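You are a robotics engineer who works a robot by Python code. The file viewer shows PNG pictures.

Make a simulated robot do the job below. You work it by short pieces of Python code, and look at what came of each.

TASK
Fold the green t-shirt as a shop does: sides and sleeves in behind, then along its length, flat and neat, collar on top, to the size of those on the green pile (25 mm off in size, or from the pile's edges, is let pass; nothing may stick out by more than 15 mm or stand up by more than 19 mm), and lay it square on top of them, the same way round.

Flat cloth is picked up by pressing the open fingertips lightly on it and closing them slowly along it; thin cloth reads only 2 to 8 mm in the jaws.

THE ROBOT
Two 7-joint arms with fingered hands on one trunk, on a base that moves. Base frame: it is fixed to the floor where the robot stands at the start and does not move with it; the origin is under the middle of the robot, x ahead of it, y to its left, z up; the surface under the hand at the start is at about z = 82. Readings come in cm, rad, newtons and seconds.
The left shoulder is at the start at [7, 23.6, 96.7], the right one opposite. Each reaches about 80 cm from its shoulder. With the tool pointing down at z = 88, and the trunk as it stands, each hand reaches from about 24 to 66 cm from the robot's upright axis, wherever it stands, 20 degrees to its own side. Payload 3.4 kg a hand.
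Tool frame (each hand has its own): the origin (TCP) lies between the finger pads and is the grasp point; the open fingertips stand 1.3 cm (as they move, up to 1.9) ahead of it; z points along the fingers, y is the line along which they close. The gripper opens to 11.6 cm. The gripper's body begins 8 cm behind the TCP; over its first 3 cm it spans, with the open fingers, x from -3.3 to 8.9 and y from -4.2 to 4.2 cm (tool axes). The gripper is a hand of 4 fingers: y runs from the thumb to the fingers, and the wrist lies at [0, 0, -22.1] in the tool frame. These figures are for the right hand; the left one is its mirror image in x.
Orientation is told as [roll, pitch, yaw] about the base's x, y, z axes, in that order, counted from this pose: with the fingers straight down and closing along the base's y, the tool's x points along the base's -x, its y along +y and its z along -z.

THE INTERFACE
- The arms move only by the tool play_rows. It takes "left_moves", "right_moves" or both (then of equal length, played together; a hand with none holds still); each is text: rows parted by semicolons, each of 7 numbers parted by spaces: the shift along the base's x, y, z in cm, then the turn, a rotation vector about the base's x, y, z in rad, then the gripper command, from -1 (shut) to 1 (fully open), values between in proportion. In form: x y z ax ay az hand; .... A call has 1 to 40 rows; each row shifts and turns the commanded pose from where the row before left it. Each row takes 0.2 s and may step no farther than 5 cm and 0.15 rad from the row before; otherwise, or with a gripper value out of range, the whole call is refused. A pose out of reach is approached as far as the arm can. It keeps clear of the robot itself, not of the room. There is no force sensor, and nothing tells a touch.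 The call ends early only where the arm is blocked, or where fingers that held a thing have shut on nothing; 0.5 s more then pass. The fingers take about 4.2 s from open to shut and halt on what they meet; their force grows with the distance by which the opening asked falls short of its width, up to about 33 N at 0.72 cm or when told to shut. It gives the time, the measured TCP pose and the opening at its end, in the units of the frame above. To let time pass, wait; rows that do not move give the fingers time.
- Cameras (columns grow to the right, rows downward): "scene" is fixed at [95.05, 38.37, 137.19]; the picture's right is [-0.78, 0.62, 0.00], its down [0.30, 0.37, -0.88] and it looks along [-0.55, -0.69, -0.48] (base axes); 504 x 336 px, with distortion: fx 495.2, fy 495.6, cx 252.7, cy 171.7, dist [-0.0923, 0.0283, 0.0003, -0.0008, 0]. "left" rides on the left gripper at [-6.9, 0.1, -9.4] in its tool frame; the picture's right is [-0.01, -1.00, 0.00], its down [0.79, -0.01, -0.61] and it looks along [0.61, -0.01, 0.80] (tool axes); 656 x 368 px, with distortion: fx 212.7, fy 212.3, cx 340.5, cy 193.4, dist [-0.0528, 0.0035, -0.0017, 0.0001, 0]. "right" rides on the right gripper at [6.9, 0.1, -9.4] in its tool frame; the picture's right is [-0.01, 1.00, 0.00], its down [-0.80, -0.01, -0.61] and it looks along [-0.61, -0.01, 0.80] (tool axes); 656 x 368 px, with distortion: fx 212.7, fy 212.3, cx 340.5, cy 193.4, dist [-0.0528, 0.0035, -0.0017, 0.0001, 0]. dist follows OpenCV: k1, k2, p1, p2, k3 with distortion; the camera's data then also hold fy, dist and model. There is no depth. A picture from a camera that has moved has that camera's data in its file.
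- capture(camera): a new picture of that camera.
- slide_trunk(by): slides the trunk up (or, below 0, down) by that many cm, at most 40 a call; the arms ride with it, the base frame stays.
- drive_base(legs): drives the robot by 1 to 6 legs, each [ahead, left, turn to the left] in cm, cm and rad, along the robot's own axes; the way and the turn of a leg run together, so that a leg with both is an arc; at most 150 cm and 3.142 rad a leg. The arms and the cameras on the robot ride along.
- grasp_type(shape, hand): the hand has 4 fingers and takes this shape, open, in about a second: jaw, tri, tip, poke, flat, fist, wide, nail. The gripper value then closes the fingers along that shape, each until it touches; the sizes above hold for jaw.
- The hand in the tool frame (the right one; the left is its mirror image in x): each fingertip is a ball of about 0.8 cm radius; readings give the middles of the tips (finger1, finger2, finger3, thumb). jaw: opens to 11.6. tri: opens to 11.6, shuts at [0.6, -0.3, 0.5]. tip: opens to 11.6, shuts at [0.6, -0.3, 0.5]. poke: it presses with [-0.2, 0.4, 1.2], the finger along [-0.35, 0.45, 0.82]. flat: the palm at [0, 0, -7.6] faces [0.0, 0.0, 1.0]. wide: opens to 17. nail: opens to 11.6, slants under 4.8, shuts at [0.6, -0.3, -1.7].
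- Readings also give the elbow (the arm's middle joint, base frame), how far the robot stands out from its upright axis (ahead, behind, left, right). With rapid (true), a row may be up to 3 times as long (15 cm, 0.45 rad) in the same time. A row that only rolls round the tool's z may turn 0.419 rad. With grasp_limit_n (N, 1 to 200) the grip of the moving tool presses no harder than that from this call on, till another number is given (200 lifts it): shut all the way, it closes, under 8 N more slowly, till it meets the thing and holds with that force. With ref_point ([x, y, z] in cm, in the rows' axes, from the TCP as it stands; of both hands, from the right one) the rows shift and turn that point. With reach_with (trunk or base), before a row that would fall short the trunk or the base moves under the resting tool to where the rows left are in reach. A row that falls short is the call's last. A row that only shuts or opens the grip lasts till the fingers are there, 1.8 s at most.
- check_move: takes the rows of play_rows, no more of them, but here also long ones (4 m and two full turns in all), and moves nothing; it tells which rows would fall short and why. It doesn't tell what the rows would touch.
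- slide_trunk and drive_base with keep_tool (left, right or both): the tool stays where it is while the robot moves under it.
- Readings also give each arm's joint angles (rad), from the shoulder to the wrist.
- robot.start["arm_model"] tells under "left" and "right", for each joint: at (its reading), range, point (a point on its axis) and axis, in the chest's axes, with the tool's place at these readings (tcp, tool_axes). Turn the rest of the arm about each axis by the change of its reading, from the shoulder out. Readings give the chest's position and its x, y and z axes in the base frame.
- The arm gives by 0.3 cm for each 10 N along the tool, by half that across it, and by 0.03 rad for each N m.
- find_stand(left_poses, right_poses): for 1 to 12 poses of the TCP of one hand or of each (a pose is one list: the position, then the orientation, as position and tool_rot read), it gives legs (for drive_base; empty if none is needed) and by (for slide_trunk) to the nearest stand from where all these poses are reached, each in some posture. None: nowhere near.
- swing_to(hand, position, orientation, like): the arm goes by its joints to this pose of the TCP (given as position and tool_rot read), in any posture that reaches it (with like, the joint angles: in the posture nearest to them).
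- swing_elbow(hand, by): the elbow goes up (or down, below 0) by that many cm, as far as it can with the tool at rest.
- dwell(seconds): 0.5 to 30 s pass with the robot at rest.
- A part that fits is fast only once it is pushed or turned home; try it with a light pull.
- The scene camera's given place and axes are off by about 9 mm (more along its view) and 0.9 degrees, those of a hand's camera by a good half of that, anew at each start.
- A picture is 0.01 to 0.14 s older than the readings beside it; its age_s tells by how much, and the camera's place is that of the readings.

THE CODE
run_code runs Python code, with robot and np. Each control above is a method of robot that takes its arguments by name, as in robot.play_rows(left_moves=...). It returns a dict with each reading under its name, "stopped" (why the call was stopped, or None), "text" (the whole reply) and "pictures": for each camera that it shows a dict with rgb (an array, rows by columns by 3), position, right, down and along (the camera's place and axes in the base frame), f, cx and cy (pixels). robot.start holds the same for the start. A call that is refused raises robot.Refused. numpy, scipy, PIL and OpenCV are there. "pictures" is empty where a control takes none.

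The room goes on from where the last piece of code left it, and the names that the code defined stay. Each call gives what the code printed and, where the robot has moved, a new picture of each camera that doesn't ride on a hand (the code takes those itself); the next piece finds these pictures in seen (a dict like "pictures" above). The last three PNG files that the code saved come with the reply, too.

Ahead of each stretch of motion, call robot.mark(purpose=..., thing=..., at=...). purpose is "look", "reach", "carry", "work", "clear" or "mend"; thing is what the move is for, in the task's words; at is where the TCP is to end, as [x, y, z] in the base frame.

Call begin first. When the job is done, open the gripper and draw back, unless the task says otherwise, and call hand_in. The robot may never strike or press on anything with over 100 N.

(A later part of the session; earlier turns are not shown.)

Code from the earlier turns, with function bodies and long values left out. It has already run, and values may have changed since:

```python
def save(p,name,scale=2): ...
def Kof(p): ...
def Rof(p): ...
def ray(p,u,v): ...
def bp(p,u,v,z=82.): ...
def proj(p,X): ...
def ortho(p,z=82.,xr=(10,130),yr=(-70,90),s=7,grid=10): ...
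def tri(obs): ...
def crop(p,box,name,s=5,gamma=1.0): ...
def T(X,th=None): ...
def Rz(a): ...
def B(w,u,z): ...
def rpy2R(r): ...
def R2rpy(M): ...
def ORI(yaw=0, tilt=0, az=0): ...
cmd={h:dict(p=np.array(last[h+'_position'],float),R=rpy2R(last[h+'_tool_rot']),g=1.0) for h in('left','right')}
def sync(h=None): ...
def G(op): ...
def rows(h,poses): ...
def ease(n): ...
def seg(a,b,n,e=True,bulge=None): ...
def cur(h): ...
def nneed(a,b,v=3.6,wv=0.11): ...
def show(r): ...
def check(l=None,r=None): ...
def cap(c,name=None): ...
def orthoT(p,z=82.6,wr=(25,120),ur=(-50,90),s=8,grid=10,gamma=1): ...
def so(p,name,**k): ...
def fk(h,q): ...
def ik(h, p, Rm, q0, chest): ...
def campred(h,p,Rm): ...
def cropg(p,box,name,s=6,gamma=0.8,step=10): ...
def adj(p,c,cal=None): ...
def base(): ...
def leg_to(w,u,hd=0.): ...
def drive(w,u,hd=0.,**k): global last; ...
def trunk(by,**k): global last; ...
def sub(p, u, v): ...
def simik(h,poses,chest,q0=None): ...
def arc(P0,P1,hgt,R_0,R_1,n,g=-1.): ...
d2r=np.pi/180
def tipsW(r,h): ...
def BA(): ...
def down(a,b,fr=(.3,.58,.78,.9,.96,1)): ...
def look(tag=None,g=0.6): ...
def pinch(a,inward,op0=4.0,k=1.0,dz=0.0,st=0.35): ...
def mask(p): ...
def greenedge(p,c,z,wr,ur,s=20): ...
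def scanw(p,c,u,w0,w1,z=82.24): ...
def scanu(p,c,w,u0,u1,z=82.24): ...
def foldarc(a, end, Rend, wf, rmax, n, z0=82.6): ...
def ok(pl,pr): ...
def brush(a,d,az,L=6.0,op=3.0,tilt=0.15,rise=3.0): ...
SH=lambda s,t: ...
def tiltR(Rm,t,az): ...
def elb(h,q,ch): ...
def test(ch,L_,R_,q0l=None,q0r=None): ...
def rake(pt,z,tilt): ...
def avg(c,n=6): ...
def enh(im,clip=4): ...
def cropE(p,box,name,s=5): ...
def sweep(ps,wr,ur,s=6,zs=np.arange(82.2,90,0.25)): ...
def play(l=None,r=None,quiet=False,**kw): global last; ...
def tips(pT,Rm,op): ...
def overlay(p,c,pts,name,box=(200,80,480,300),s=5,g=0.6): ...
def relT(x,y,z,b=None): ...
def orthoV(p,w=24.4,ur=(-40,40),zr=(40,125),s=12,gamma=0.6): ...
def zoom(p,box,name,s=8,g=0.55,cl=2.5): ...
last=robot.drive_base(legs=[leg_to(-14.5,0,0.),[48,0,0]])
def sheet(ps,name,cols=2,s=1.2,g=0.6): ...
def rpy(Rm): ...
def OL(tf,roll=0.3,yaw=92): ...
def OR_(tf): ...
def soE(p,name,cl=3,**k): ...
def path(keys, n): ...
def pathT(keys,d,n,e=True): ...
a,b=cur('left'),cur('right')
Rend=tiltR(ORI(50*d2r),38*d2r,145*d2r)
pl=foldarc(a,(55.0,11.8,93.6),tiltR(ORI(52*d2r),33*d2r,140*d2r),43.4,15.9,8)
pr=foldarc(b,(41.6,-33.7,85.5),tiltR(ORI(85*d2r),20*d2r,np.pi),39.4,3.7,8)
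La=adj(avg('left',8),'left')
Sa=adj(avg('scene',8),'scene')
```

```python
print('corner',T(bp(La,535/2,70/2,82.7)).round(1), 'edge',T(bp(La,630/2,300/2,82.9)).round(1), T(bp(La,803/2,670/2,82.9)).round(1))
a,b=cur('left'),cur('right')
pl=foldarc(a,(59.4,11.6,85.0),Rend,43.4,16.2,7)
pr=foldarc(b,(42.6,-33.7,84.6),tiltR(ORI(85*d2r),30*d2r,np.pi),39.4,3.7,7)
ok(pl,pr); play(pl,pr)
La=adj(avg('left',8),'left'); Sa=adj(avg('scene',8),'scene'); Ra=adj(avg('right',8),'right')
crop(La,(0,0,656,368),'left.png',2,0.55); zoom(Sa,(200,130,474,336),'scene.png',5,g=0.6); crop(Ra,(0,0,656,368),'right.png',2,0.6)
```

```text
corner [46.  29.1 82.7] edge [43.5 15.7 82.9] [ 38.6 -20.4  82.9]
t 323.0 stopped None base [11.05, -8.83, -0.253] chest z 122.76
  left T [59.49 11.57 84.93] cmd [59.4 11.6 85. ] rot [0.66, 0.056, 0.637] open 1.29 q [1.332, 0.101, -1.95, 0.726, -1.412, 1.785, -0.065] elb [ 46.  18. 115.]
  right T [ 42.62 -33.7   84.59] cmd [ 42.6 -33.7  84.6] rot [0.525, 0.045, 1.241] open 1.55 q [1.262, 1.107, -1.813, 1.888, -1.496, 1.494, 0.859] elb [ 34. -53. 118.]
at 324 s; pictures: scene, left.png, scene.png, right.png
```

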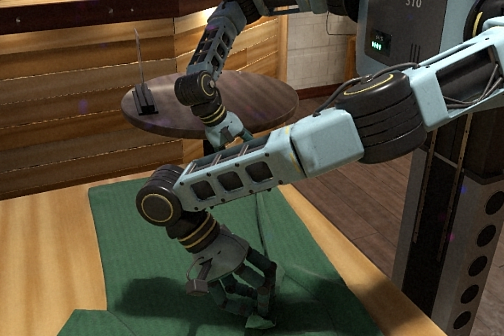

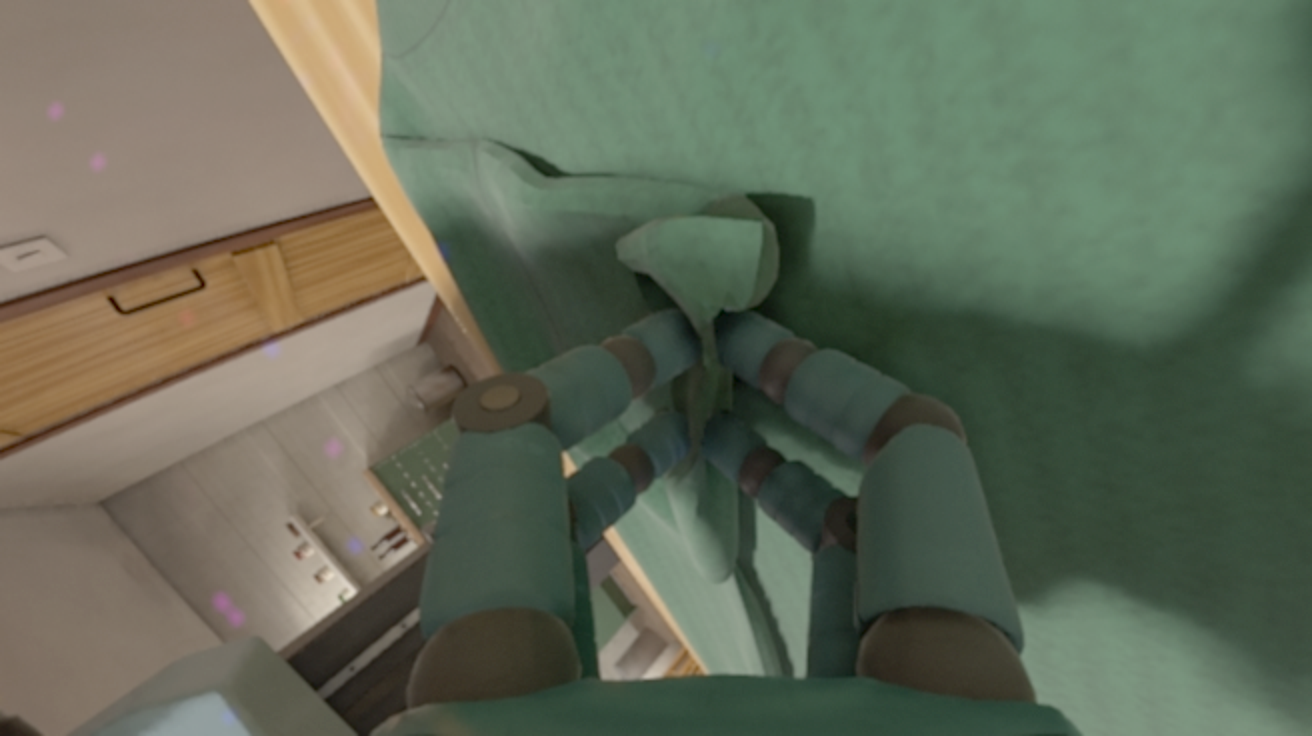

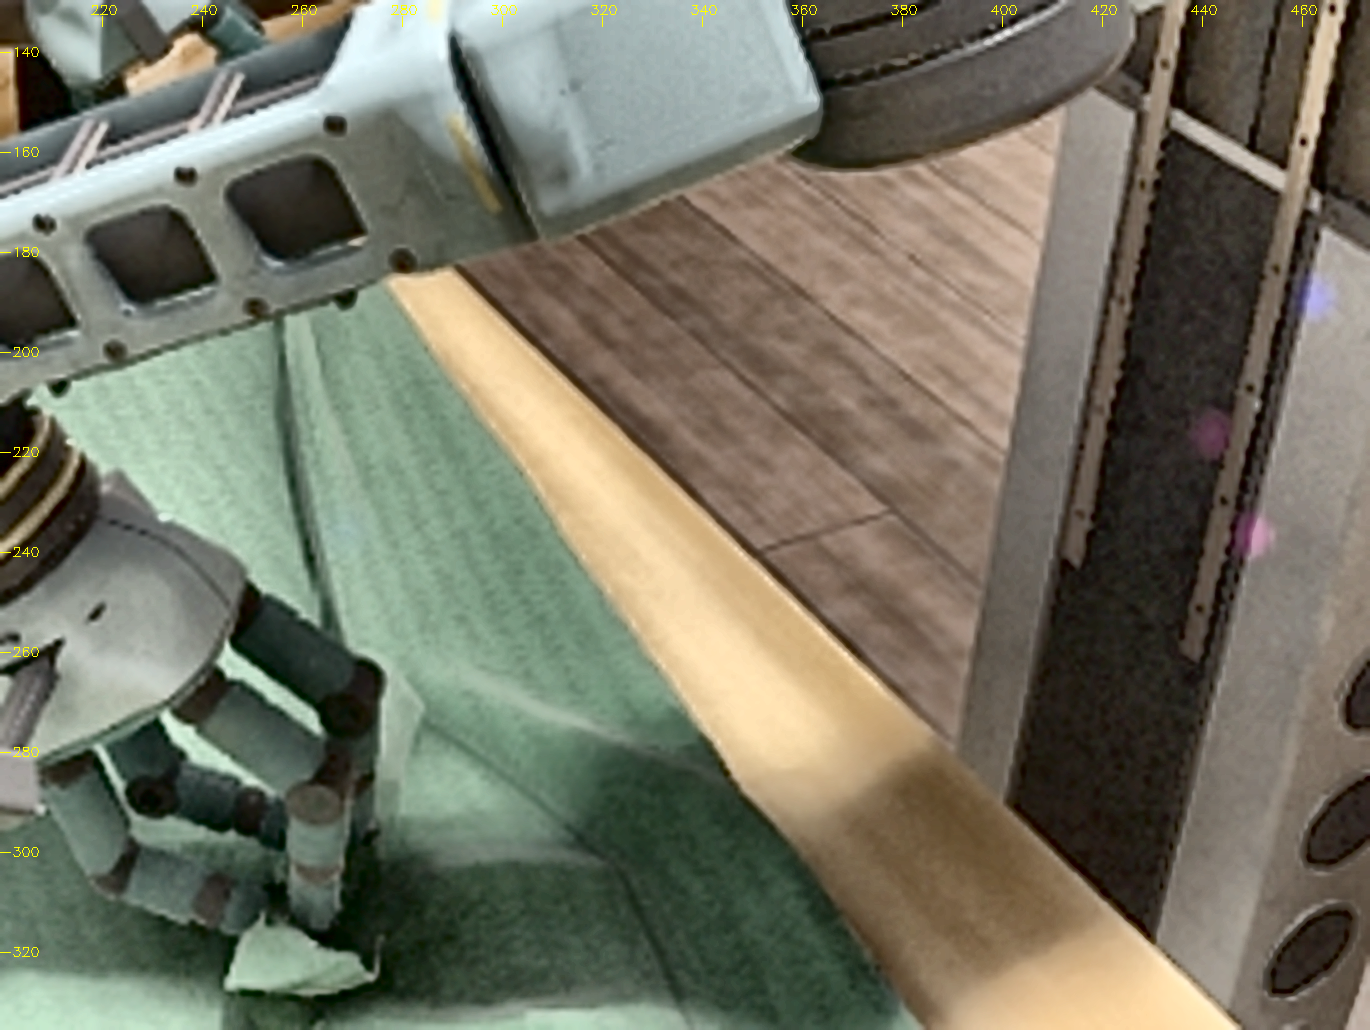

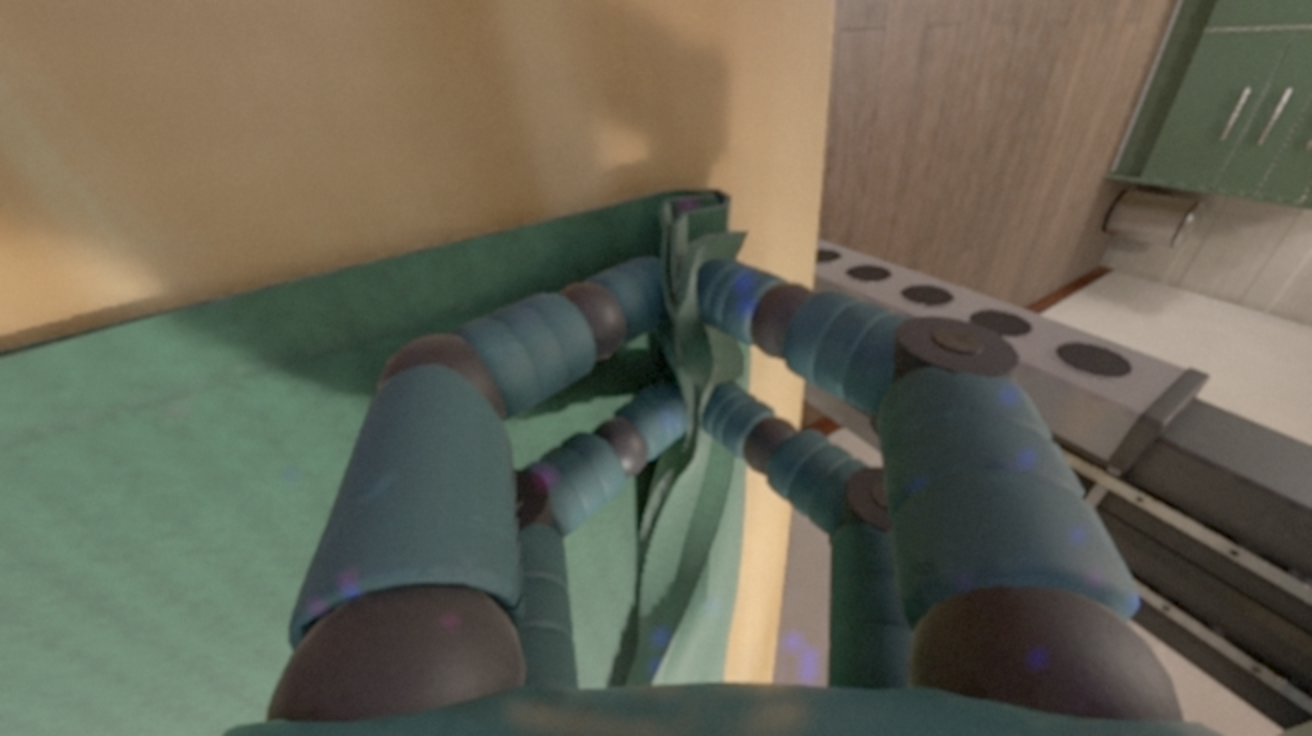

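```python
S_=avg('scene')
print('near fold scene',[(u,float(scanw(S_,'scene',u,48,37,82.7))) for u in(-20,-15,-10,-5,0,5,10,15,20)])
print('far side scene',[(u,float(scanw(S_,'scene',u,74,86,82.3))) for u in(-36,-30,-20,-10,-3)])
for px in [(728,195),(742,440),(735,560),(725,680)]: print(T(bp(Ra,px[0]/2-.5,px[1]/2-.5,82.7)).round(2))
for px in [(381,135),(410,215),(470,320),(378,10)]: print(T(bp(La,px[0]/2-.5,px[1]/2-.5,82.7)).round(2))
```

```text
near fold scene [(-20, 40.26), (-15, 40.92), (-10, 41.42), (-5, 41.92), (0, 42.63), (5, 43.28), (10, 43.73), (15, 44.13), (20, 44.28)]
far side scene [(-36, 78.67), (-30, 78.87), (-20, 79.22), (-10, 79.77), (-3, 80.38)]
[ 40.21 -37.05  82.7 ]
[ 39.92 -27.75  82.7 ]
[ 40.47 -19.32  82.7 ]
[41.73 -3.46 82.7 ]
[44.74 29.88 82.7 ]
[41.81 26.68 82.7 ]
[40.36 19.9  82.7 ]
[51.58 30.76 82.7 ]
at 324 s; pictures: none, as the robot has not moved
```

```python
def release(a,yaw,tilt0,az,tilt1,op=2.7,L=6.5,zb=83.05,n=7):
    # fingers lean toward az (back to the fold); open, then slide off the other way
    d=-np.array([np.cos(az),np.sin(az)]); p0=T(a[0]); out=[]
    def zt(t): return zb+0.8+0.5*np.cos(t)+(op/2+0.8)*np.sin(t)
    out.append((B(p0[0],p0[1],max(p0[2],zt(tilt0)-0.15)),a[1],G(op))); out.append(out[-1]); out.append(out[-1])
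    for s in ease(n):
        t=tilt0+(tilt1-tilt0)*s
        out.append((B(*(p0[:2]+d*L*s),zt(t)),tiltR(ORI(yaw),t,az),G(op)))
    e=out[-1]
    for s,z in((.5,.7),(1,2.0),(1.5,3.6),(1.8,5)): out.append((e[0]+B(*(d*s),z),e[1],G(op)))
    return out
robot.mark(purpose='clear',thing='near flap of the green t-shirt',at=list(B(66,7,90)))
pl=release(cur('left'),50*d2r,38*d2r,145*d2r,10*d2r); pr=release(cur('right'),85*d2r,30*d2r,np.pi,3*d2r)
print([T(x[0]).round(1).tolist() for x in pl[2:]])
ok(pl,pr); play(pl,pr)
La=adj(avg('left',8),'left'); Sa=adj(avg('scene',8),'scene'); Ra=adj(avg('right',8),'right')
crop(La,(0,0,656,368),'left.png',2,0.55); zoom(Sa,(130,130,474,336),'scene.png',4,g=0.6); crop(Ra,(0,0,656,368),'right.png',2,0.6)
```

```text
[[59.4, 11.6, 85.4], [59.9, 11.2, 85.5], [60.7, 10.7, 85.4], [61.6, 10.1, 85.3], [62.5, 9.4, 85.1], [63.5, 8.8, 84.9], [64.2, 8.2, 84.8], [64.7, 7.9, 84.7], [65.1, 7.6, 85.4], [65.5, 7.3, 86.7], [66.0, 7.0, 88.3], [66.2, 6.8, 89.7]]
t 327.5 stopped None base [11.05, -8.83, -0.253] chest z 122.73
  left T [66.28  6.79 89.65] cmd [66.2   6.84 89.72] rot [0.18, 0.016, 0.62] open 2.7 q [1.494, 0.309, -1.827, 1.11, -1.48, 1.461, 0.093] elb [ 47.  24. 120.]
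  right T [ 50.95 -33.74  89.43] cmd [ 50.9  -33.7   89.46] rot [0.051, 0.007, 1.232] open 2.74 q [1.414, 1.246, -1.768, 2.098, -1.758, 1.333, 0.967] elb [ 31. -54. 120.]
at 327 s; pictures: scene, left.png, scene.png, right.png
```

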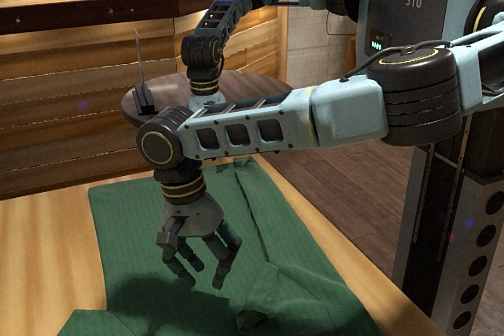

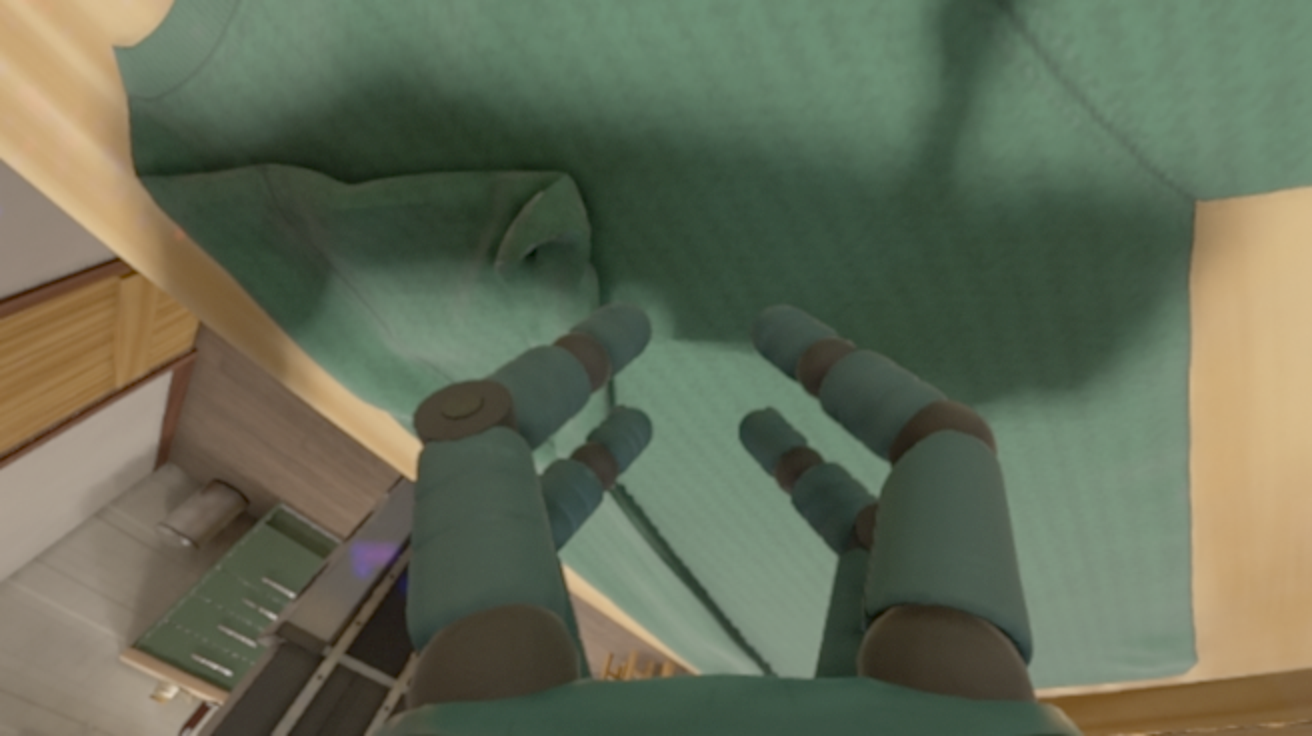

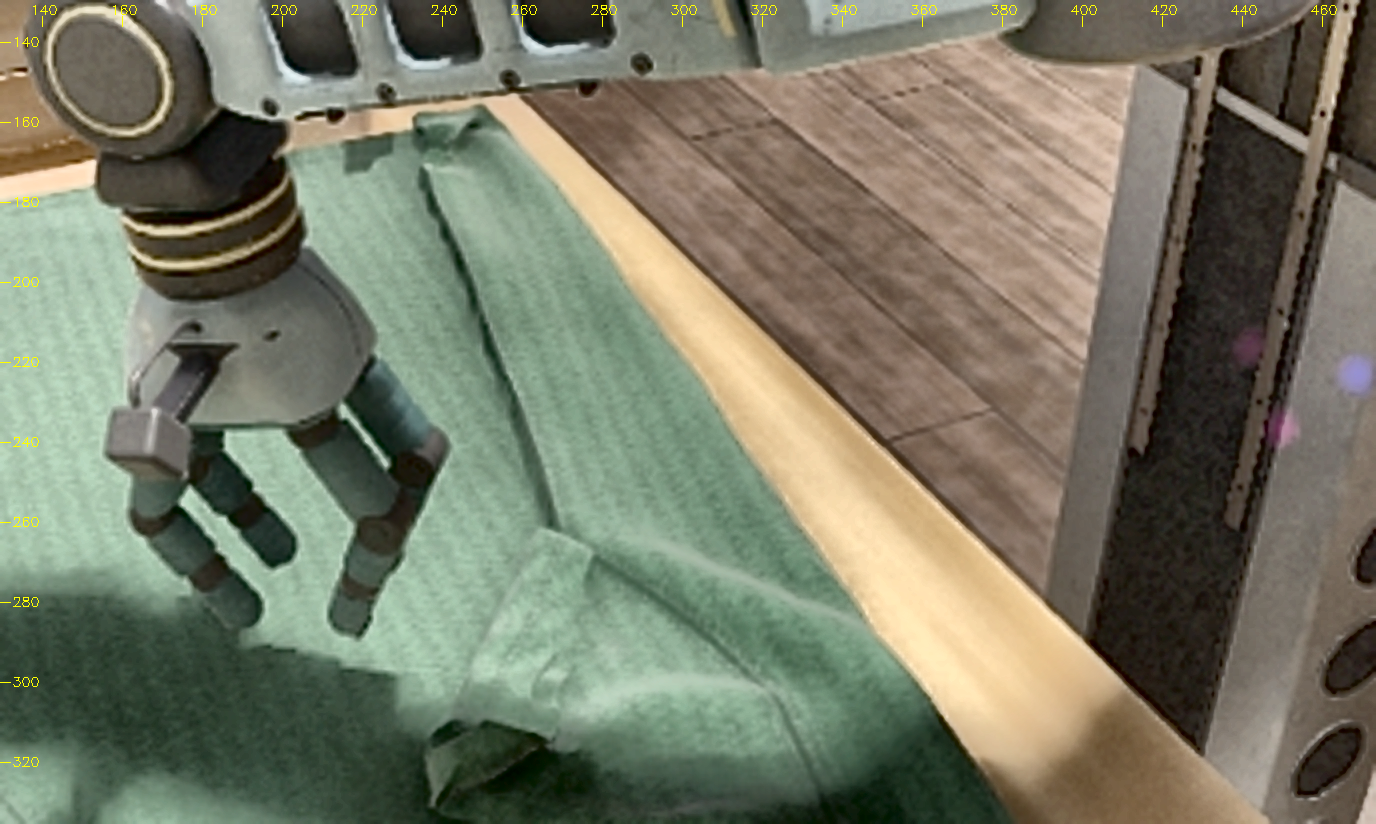

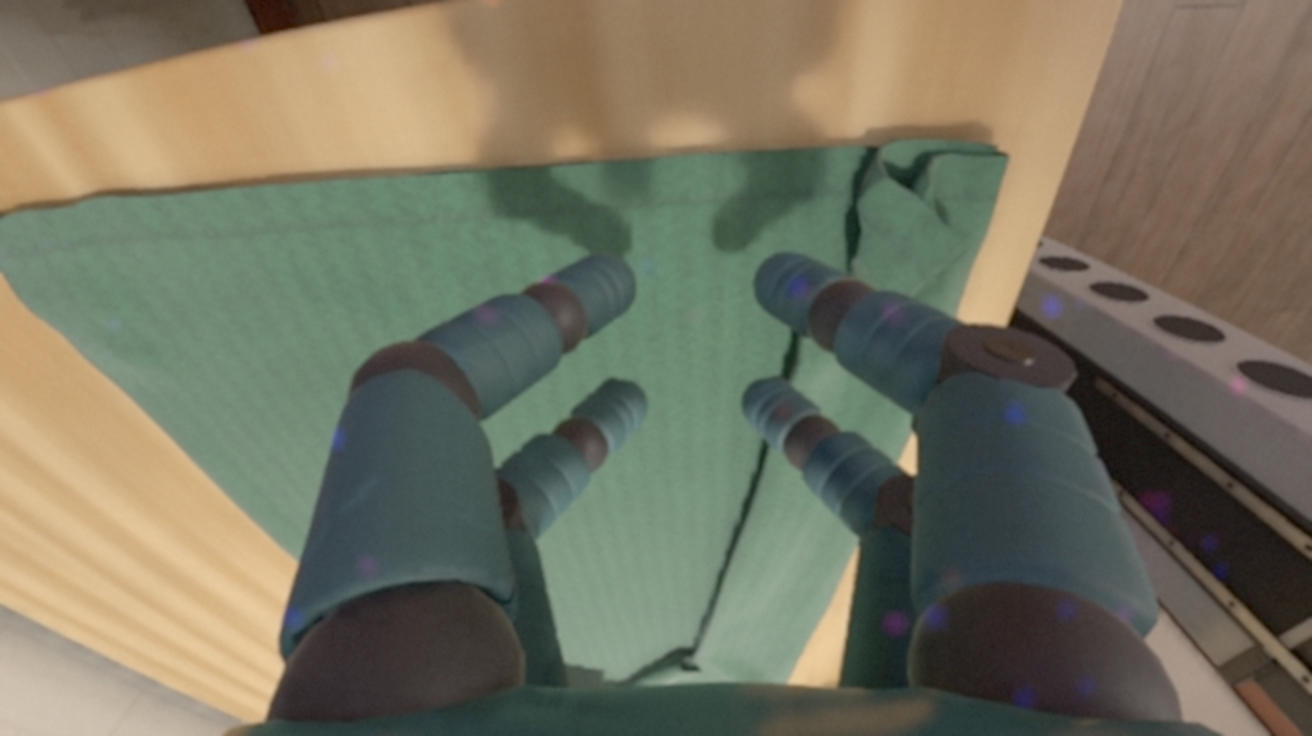

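```python
Lnf,Rnf,Snf=La,Ra,Sa
a,b=cur('left'),cur('right')
robot.mark(purpose='reach',thing='far sleeve and hem corner of the green t-shirt',at=list(B(89,10,90)))
bL=(B(*relT(58.5,15.5,90.5)),ORI(57*d2r),G(4.0)); bR=(B(*relT(45,-29.5,90)),ORI(86*d2r),G(4.6))
l=seg(a,bL,7,bulge=[0,0,.5]); r=seg(b,bR,7,bulge=[0,0,.5]); ok(l,r); play(l,r)
drive(30,-6,0.)
La=adj(avg('left',8),'left'); Sa=adj(avg('scene',8),'scene'); Ra=adj(avg('right',8),'right')
soE(La,'a.png',z=82.3,wr=(74,102),ur=(-6,26),s=32,gamma=0.55,grid=2,cl=2)
soE(Ra,'b.png',z=82.3,wr=(64,86),ur=(-44,-22),s=40,gamma=0.55,grid=2,cl=2)
crop(La,(0,0,656,368),'left.png',2,0.55)
```

```text
t 329.5 stopped None base [11.05, -8.83, -0.253] chest z 122.73
  left T [71.53  9.66 90.52] cmd [71.42  9.65 90.5 ] rot [0.0, -0.002, 0.745] open 3.93 q [1.496, 0.391, -1.789, 1.059, -1.513, 1.319, 0.096] elb [ 46.  26. 120.]
  right T [ 57.93 -35.33  89.99] cmd [ 57.87 -35.34  90.  ] rot [0.002, 0.002, 1.246] open 4.52 q [1.421, 1.133, -1.714, 1.85, -1.716, 1.321, 0.813] elb [ 34. -53. 120.]
t 331.6 stopped None base [27.18, -13.06, -0.253] chest z 122.73
  left T [88.64  9.45 90.36] cmd [88.64  9.45 90.36] rot [0.004, 0.0, 0.745] open 3.93 q [1.494, 0.389, -1.789, 1.058, -1.513, 1.319, 0.094] elb [ 63.  25. 120.]
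  right T [ 75.08 -35.51  89.91] cmd [ 75.08 -35.51  89.91] rot [0.004, 0.002, 1.246] open 4.52 q [1.421, 1.131, -1.714, 1.85, -1.716, 1.321, 0.813] elb [ 51. -53. 120.]
base T [29.578 -5.87  -0.001]
at 332 s; pictures: scene, a.png, b.png, left.png
```

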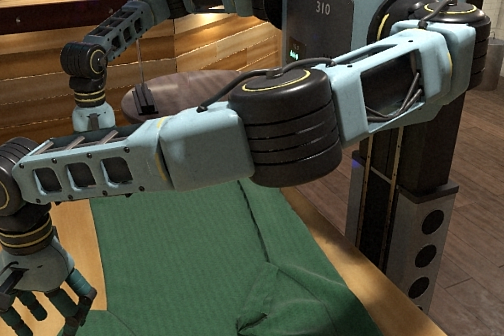

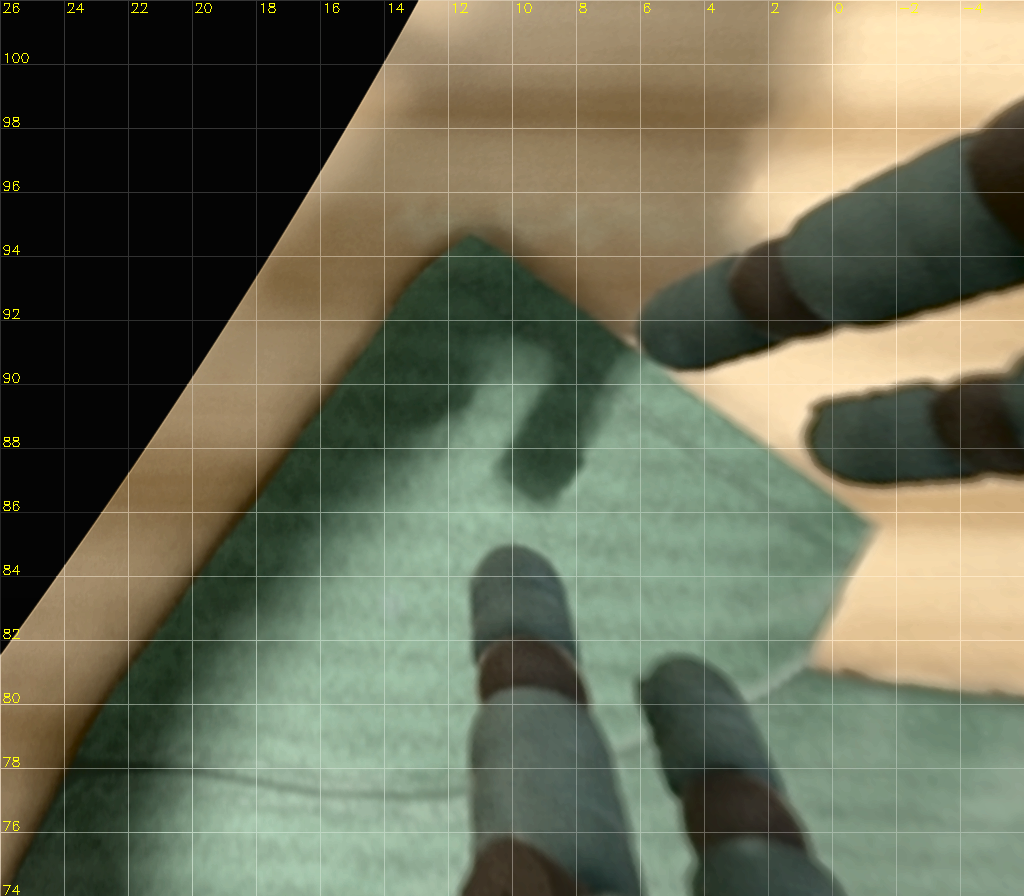

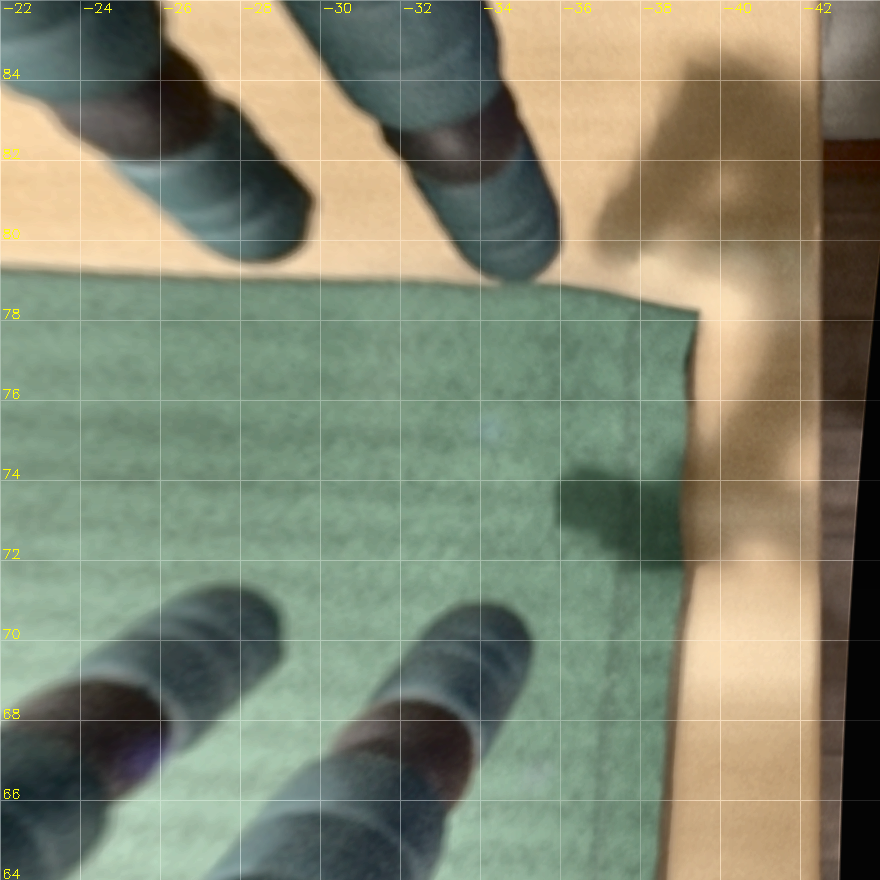

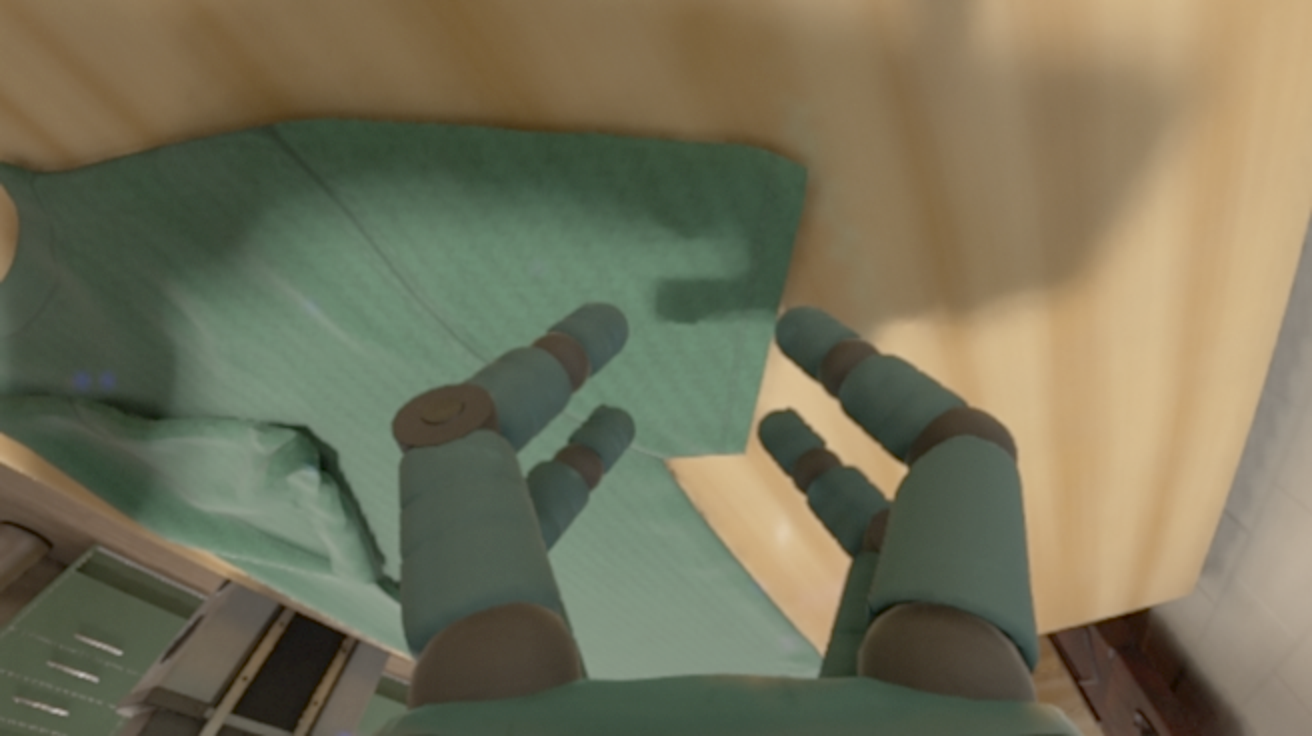

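```python
cf=np.array([0.814,-0.580]); GL=np.array([85.65,-1.4])+11.3*np.array([0.580,0.814])-2.98*cf; GR=np.array([75.4,-35.5])
gl=(B(*GL,83.3),ORI(54.5*d2r),G(4.0)); gr=(B(*GR,83.3),ORI(85*d2r),G(4.5))
pl,pr=down(cur('left'),gl),down(cur('right'),gr); ok(pl,pr); play(pl,pr)
zoom(avg('left'),(260,90,440,250),'left.png',6,g=0.45,cl=0); zoom(avg('right'),(260,80,440,240),'right.png',6,g=0.5,cl=0)
```

```text
t 333.3 stopped None base [27.19, -13.07, -0.253] chest z 122.75
  left T [89.7   9.53 83.63] cmd [89.78  9.53 83.3 ] rot [-0.005, -0.002, 0.7] open 3.98 q [1.349, 0.258, -1.798, 0.787, -1.527, 1.213, -0.073] elb [ 63.  22. 116.]
  right T [ 75.28 -35.52  83.52] cmd [ 75.4 -35.5  83.3] rot [0.002, 0.0, 1.239] open 4.51 q [1.295, 1.051, -1.752, 1.723, -1.784, 1.18, 0.808] elb [ 52. -52. 118.]
at 333 s; pictures: scene, left.png, right.png
```

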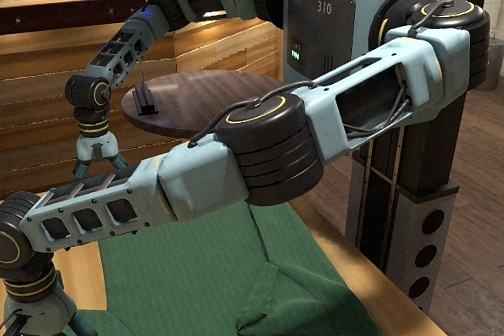

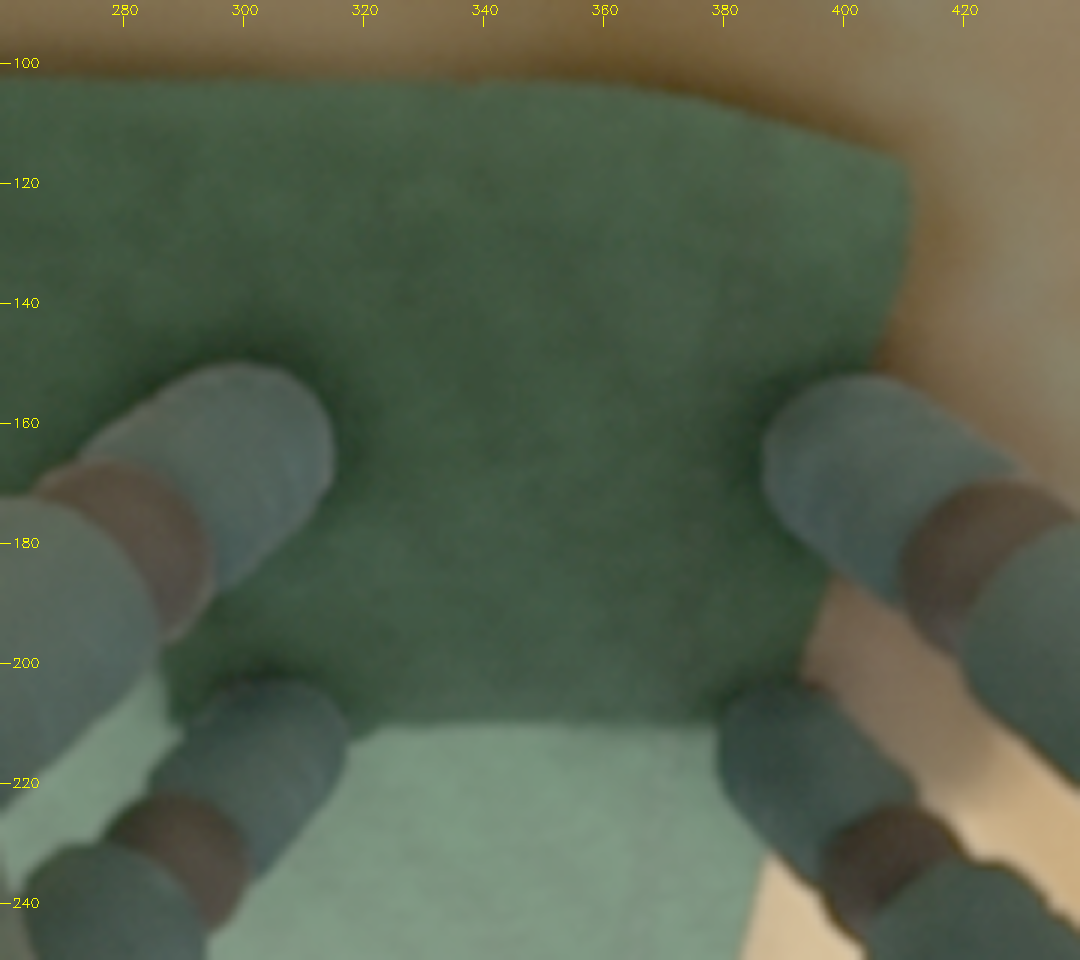

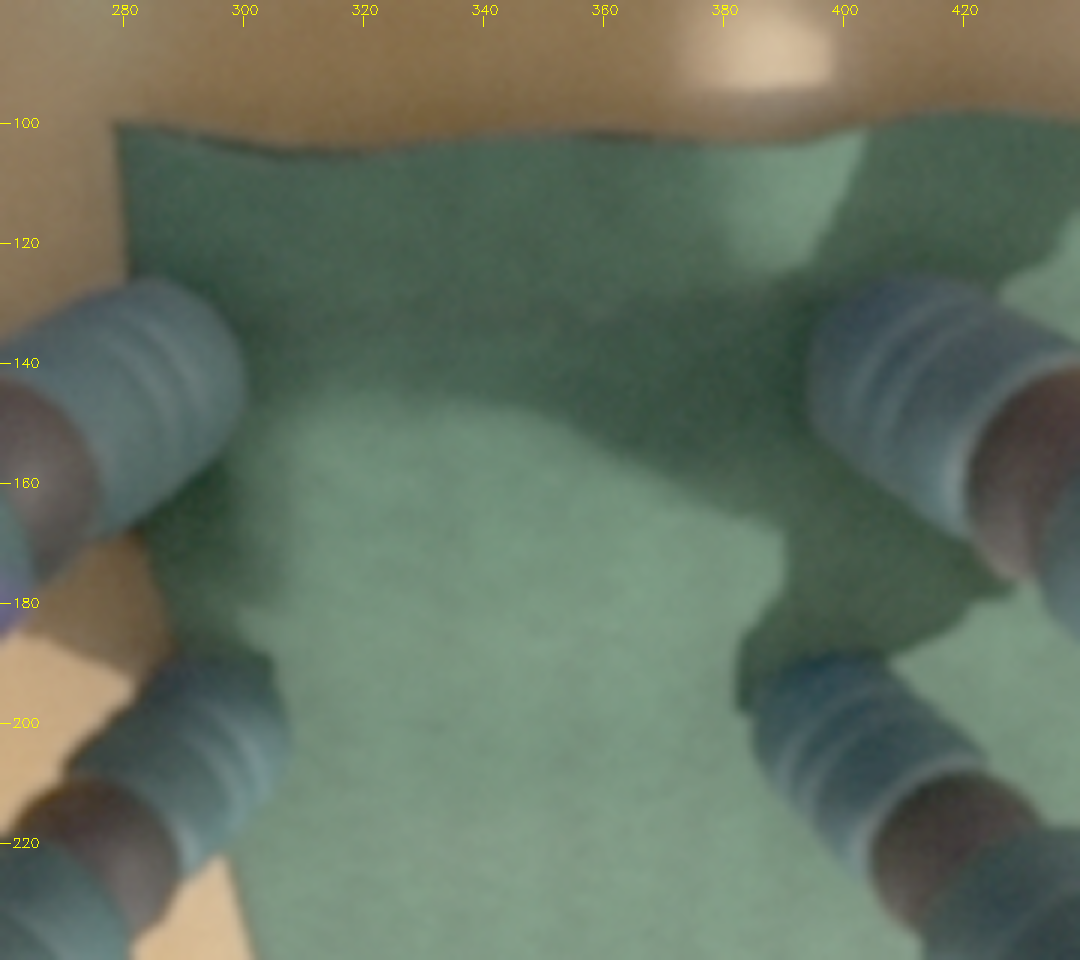

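```python
robot.mark(purpose='work',thing='pinch the far side of the green t-shirt',at=(cmd['left']['p']+B(*(-cf*1.5),0)).round(1).tolist())
pl=pinch(cur('left'),-cf,4.0,0.8,-0.03,0.3); pr=pinch(cur('right'),[-0.996,0.087],4.5,0.5,-0.05,0.35)
n=max(len(pl),len(pr)); pl+=[pl[-1]]*(n-len(pl)); pr+=[pr[-1]]*(n-len(pr))
play(pl,pr); print(last['left_fingertips'],last['right_fingertips'])
La=adj(avg('left',8),'left'); Ra=adj(avg('right',8),'right'); S_=avg('scene')
crop(La,(0,0,656,368),'left.png',2,0.55); crop(Ra,(0,0,656,368),'right.png',2,0.55)
print('near fold scene',[(u,float(scanw(S_,'scene',u,49,37.5,82.7))) for u in(-20,-15,-10,-5,0,5,10,15,20)])
zoom(S_,(130,150,474,336),'scene.png',4,g=0.6)
```

```text
t 336.0 stopped None base [27.19, -13.07, -0.253] chest z 122.73
  left T [88.51 10.36 83.39] cmd [88.57 10.39 83.27] rot [-0.002, -0.002, 0.702] open 1.55 q [1.36, 0.335, -1.812, 0.916, -1.546, 1.199, -0.017] elb [ 63.  24. 116.]
  right T [ 74.3  -35.42  83.38] cmd [ 74.35 -35.41  83.25] rot [-0.005, 0.002, 1.231] open 1.62 q [1.29, 1.08, -1.758, 1.777, -1.812, 1.173, 0.848] elb [ 52. -52. 118.]
[[-1.86, 0.59, 0.05], [1.92, 0.73, 0.13], [1.93, -0.72, 0.23], [-1.91, -1.06, 0.09]] [[1.88, 0.64, -0.01], [-1.88, 0.81, 0.14], [-1.97, -0.86, 0.1], [1.92, -1.09, 0.02]]
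near fold scene [(-20, 45.84), (-15, 47.79), (-10, 48.75), (-5, 39.01), (0, 44.43), (5, 48.05), (10, 45.84), (15, 44.33), (20, 44.88)]
at 336 s; pictures: scene, left.png, right.png, scene.png
```

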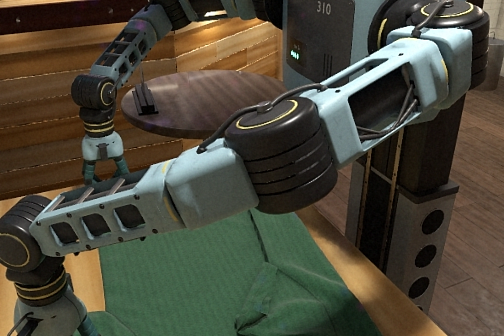

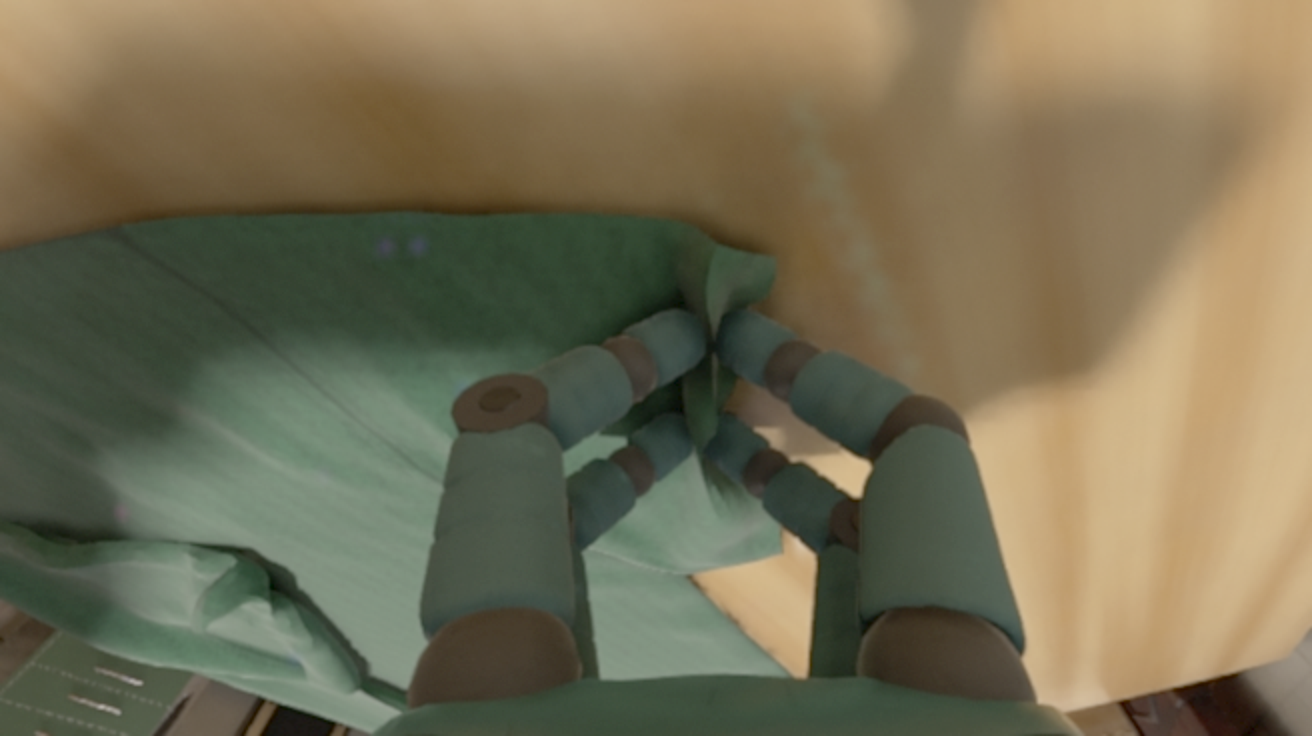

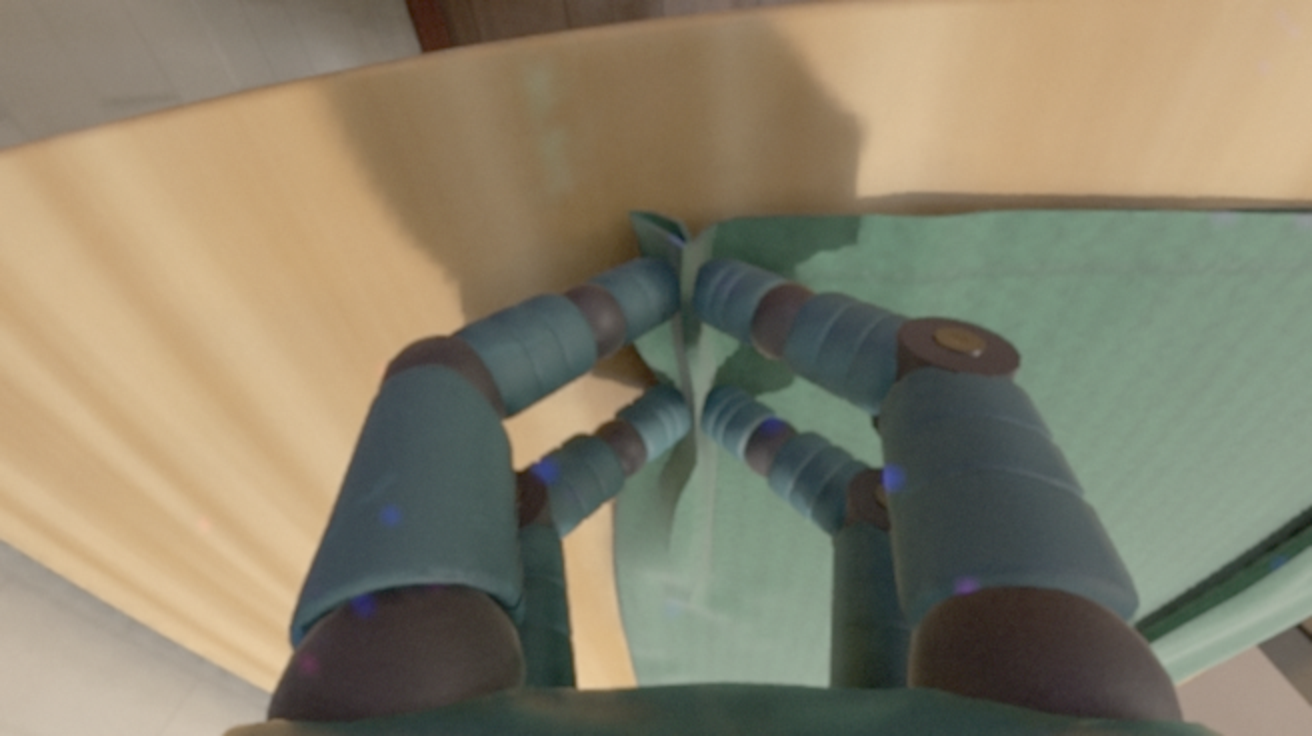

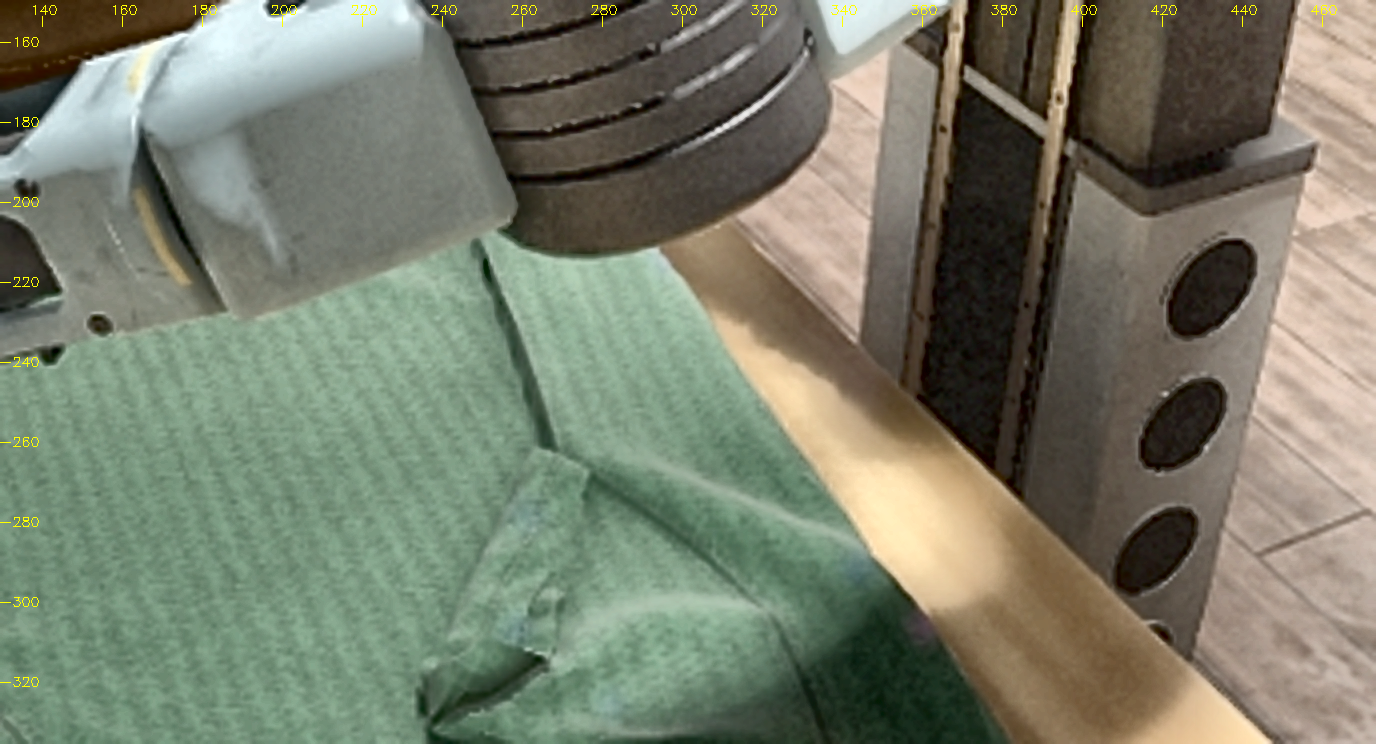

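```python
robot.mark(purpose='work',thing='fold the far side and sleeve of the green t-shirt in',at=list(B(54.7,13.4,85.6)))
a,b=cur('left'),cur('right')
pl=foldarc(a,(69.3,12.0,98.8),tiltR(ORI(84*d2r),0.3,np.pi/2),71.2,16.0,11)
pr=foldarc(b,(67.2,-34.9,87.7),ORI(85*d2r),67.6,5.4,11)
print([np.linalg.norm(x[0]-y[0]).round(1) for x,y in zip(pl,pr)])
ok(pl,pr); play(pl,pr)
drive(16,-6,0.,keep_tool='both')
La=adj(avg('left',8),'left'); Sa=adj(avg('scene',8),'scene'); Ra=adj(avg('right',8),'right')
crop(La,(0,0,656,368),'left.png',2,0.6); crop(Ra,(0,0,656,368),'right.png',2,0.6); crop(Sa,(0,60,504,336),'scene.png',3,0.7)
```

```text
[np.float64(48.0), np.float64(48.1), np.float64(48.1), np.float64(48.2), np.float64(48.2), np.float64(48.2), np.float64(48.2), np.float64(48.2), np.float64(48.2), np.float64(48.2), np.float64(48.2)]
t 338.7 stopped None base [27.19, -13.07, -0.253] chest z 122.68
  left T [69.2  12.02 98.87] cmd [69.3 12.  98.8] rot [0.026, -0.3, 1.21] open 1.51 q [1.78, 0.723, -1.873, 2.091, -1.592, 1.644, 1.237] elb [ 59.  34. 126.]
  right T [ 67.13 -34.89  87.87] cmd [ 67.2 -34.9  87.7] rot [-0.005, 0.002, 1.231] open 1.62 q [1.321, 1.314, -1.735, 2.15, -1.862, 1.269, 0.976] elb [ 46. -55. 120.]
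t 342.4 stopped None base [14.53, -9.89, -0.252] chest z 122.72
  left T [69.38 11.86 98.86] cmd [69.38 11.86 98.86] rot [0.028, -0.3, 1.206] open 1.51 q [1.71, 0.489, -1.843, 1.461, -1.606, 1.621, 0.848] elb [ 49.  28. 126.]
  right T [ 67.19 -35.    87.8 ] cmd [ 67.19 -35.    87.8 ] rot [-0.003, 0.002, 1.227] open 1.62 q [1.372, 0.934, -1.688, 1.552, -1.695, 1.29, 0.733] elb [ 42. -50. 119.]
base T [16.537 -5.955  0.   ]
at 343 s; pictures: scene, left.png, right.png, scene.png
```

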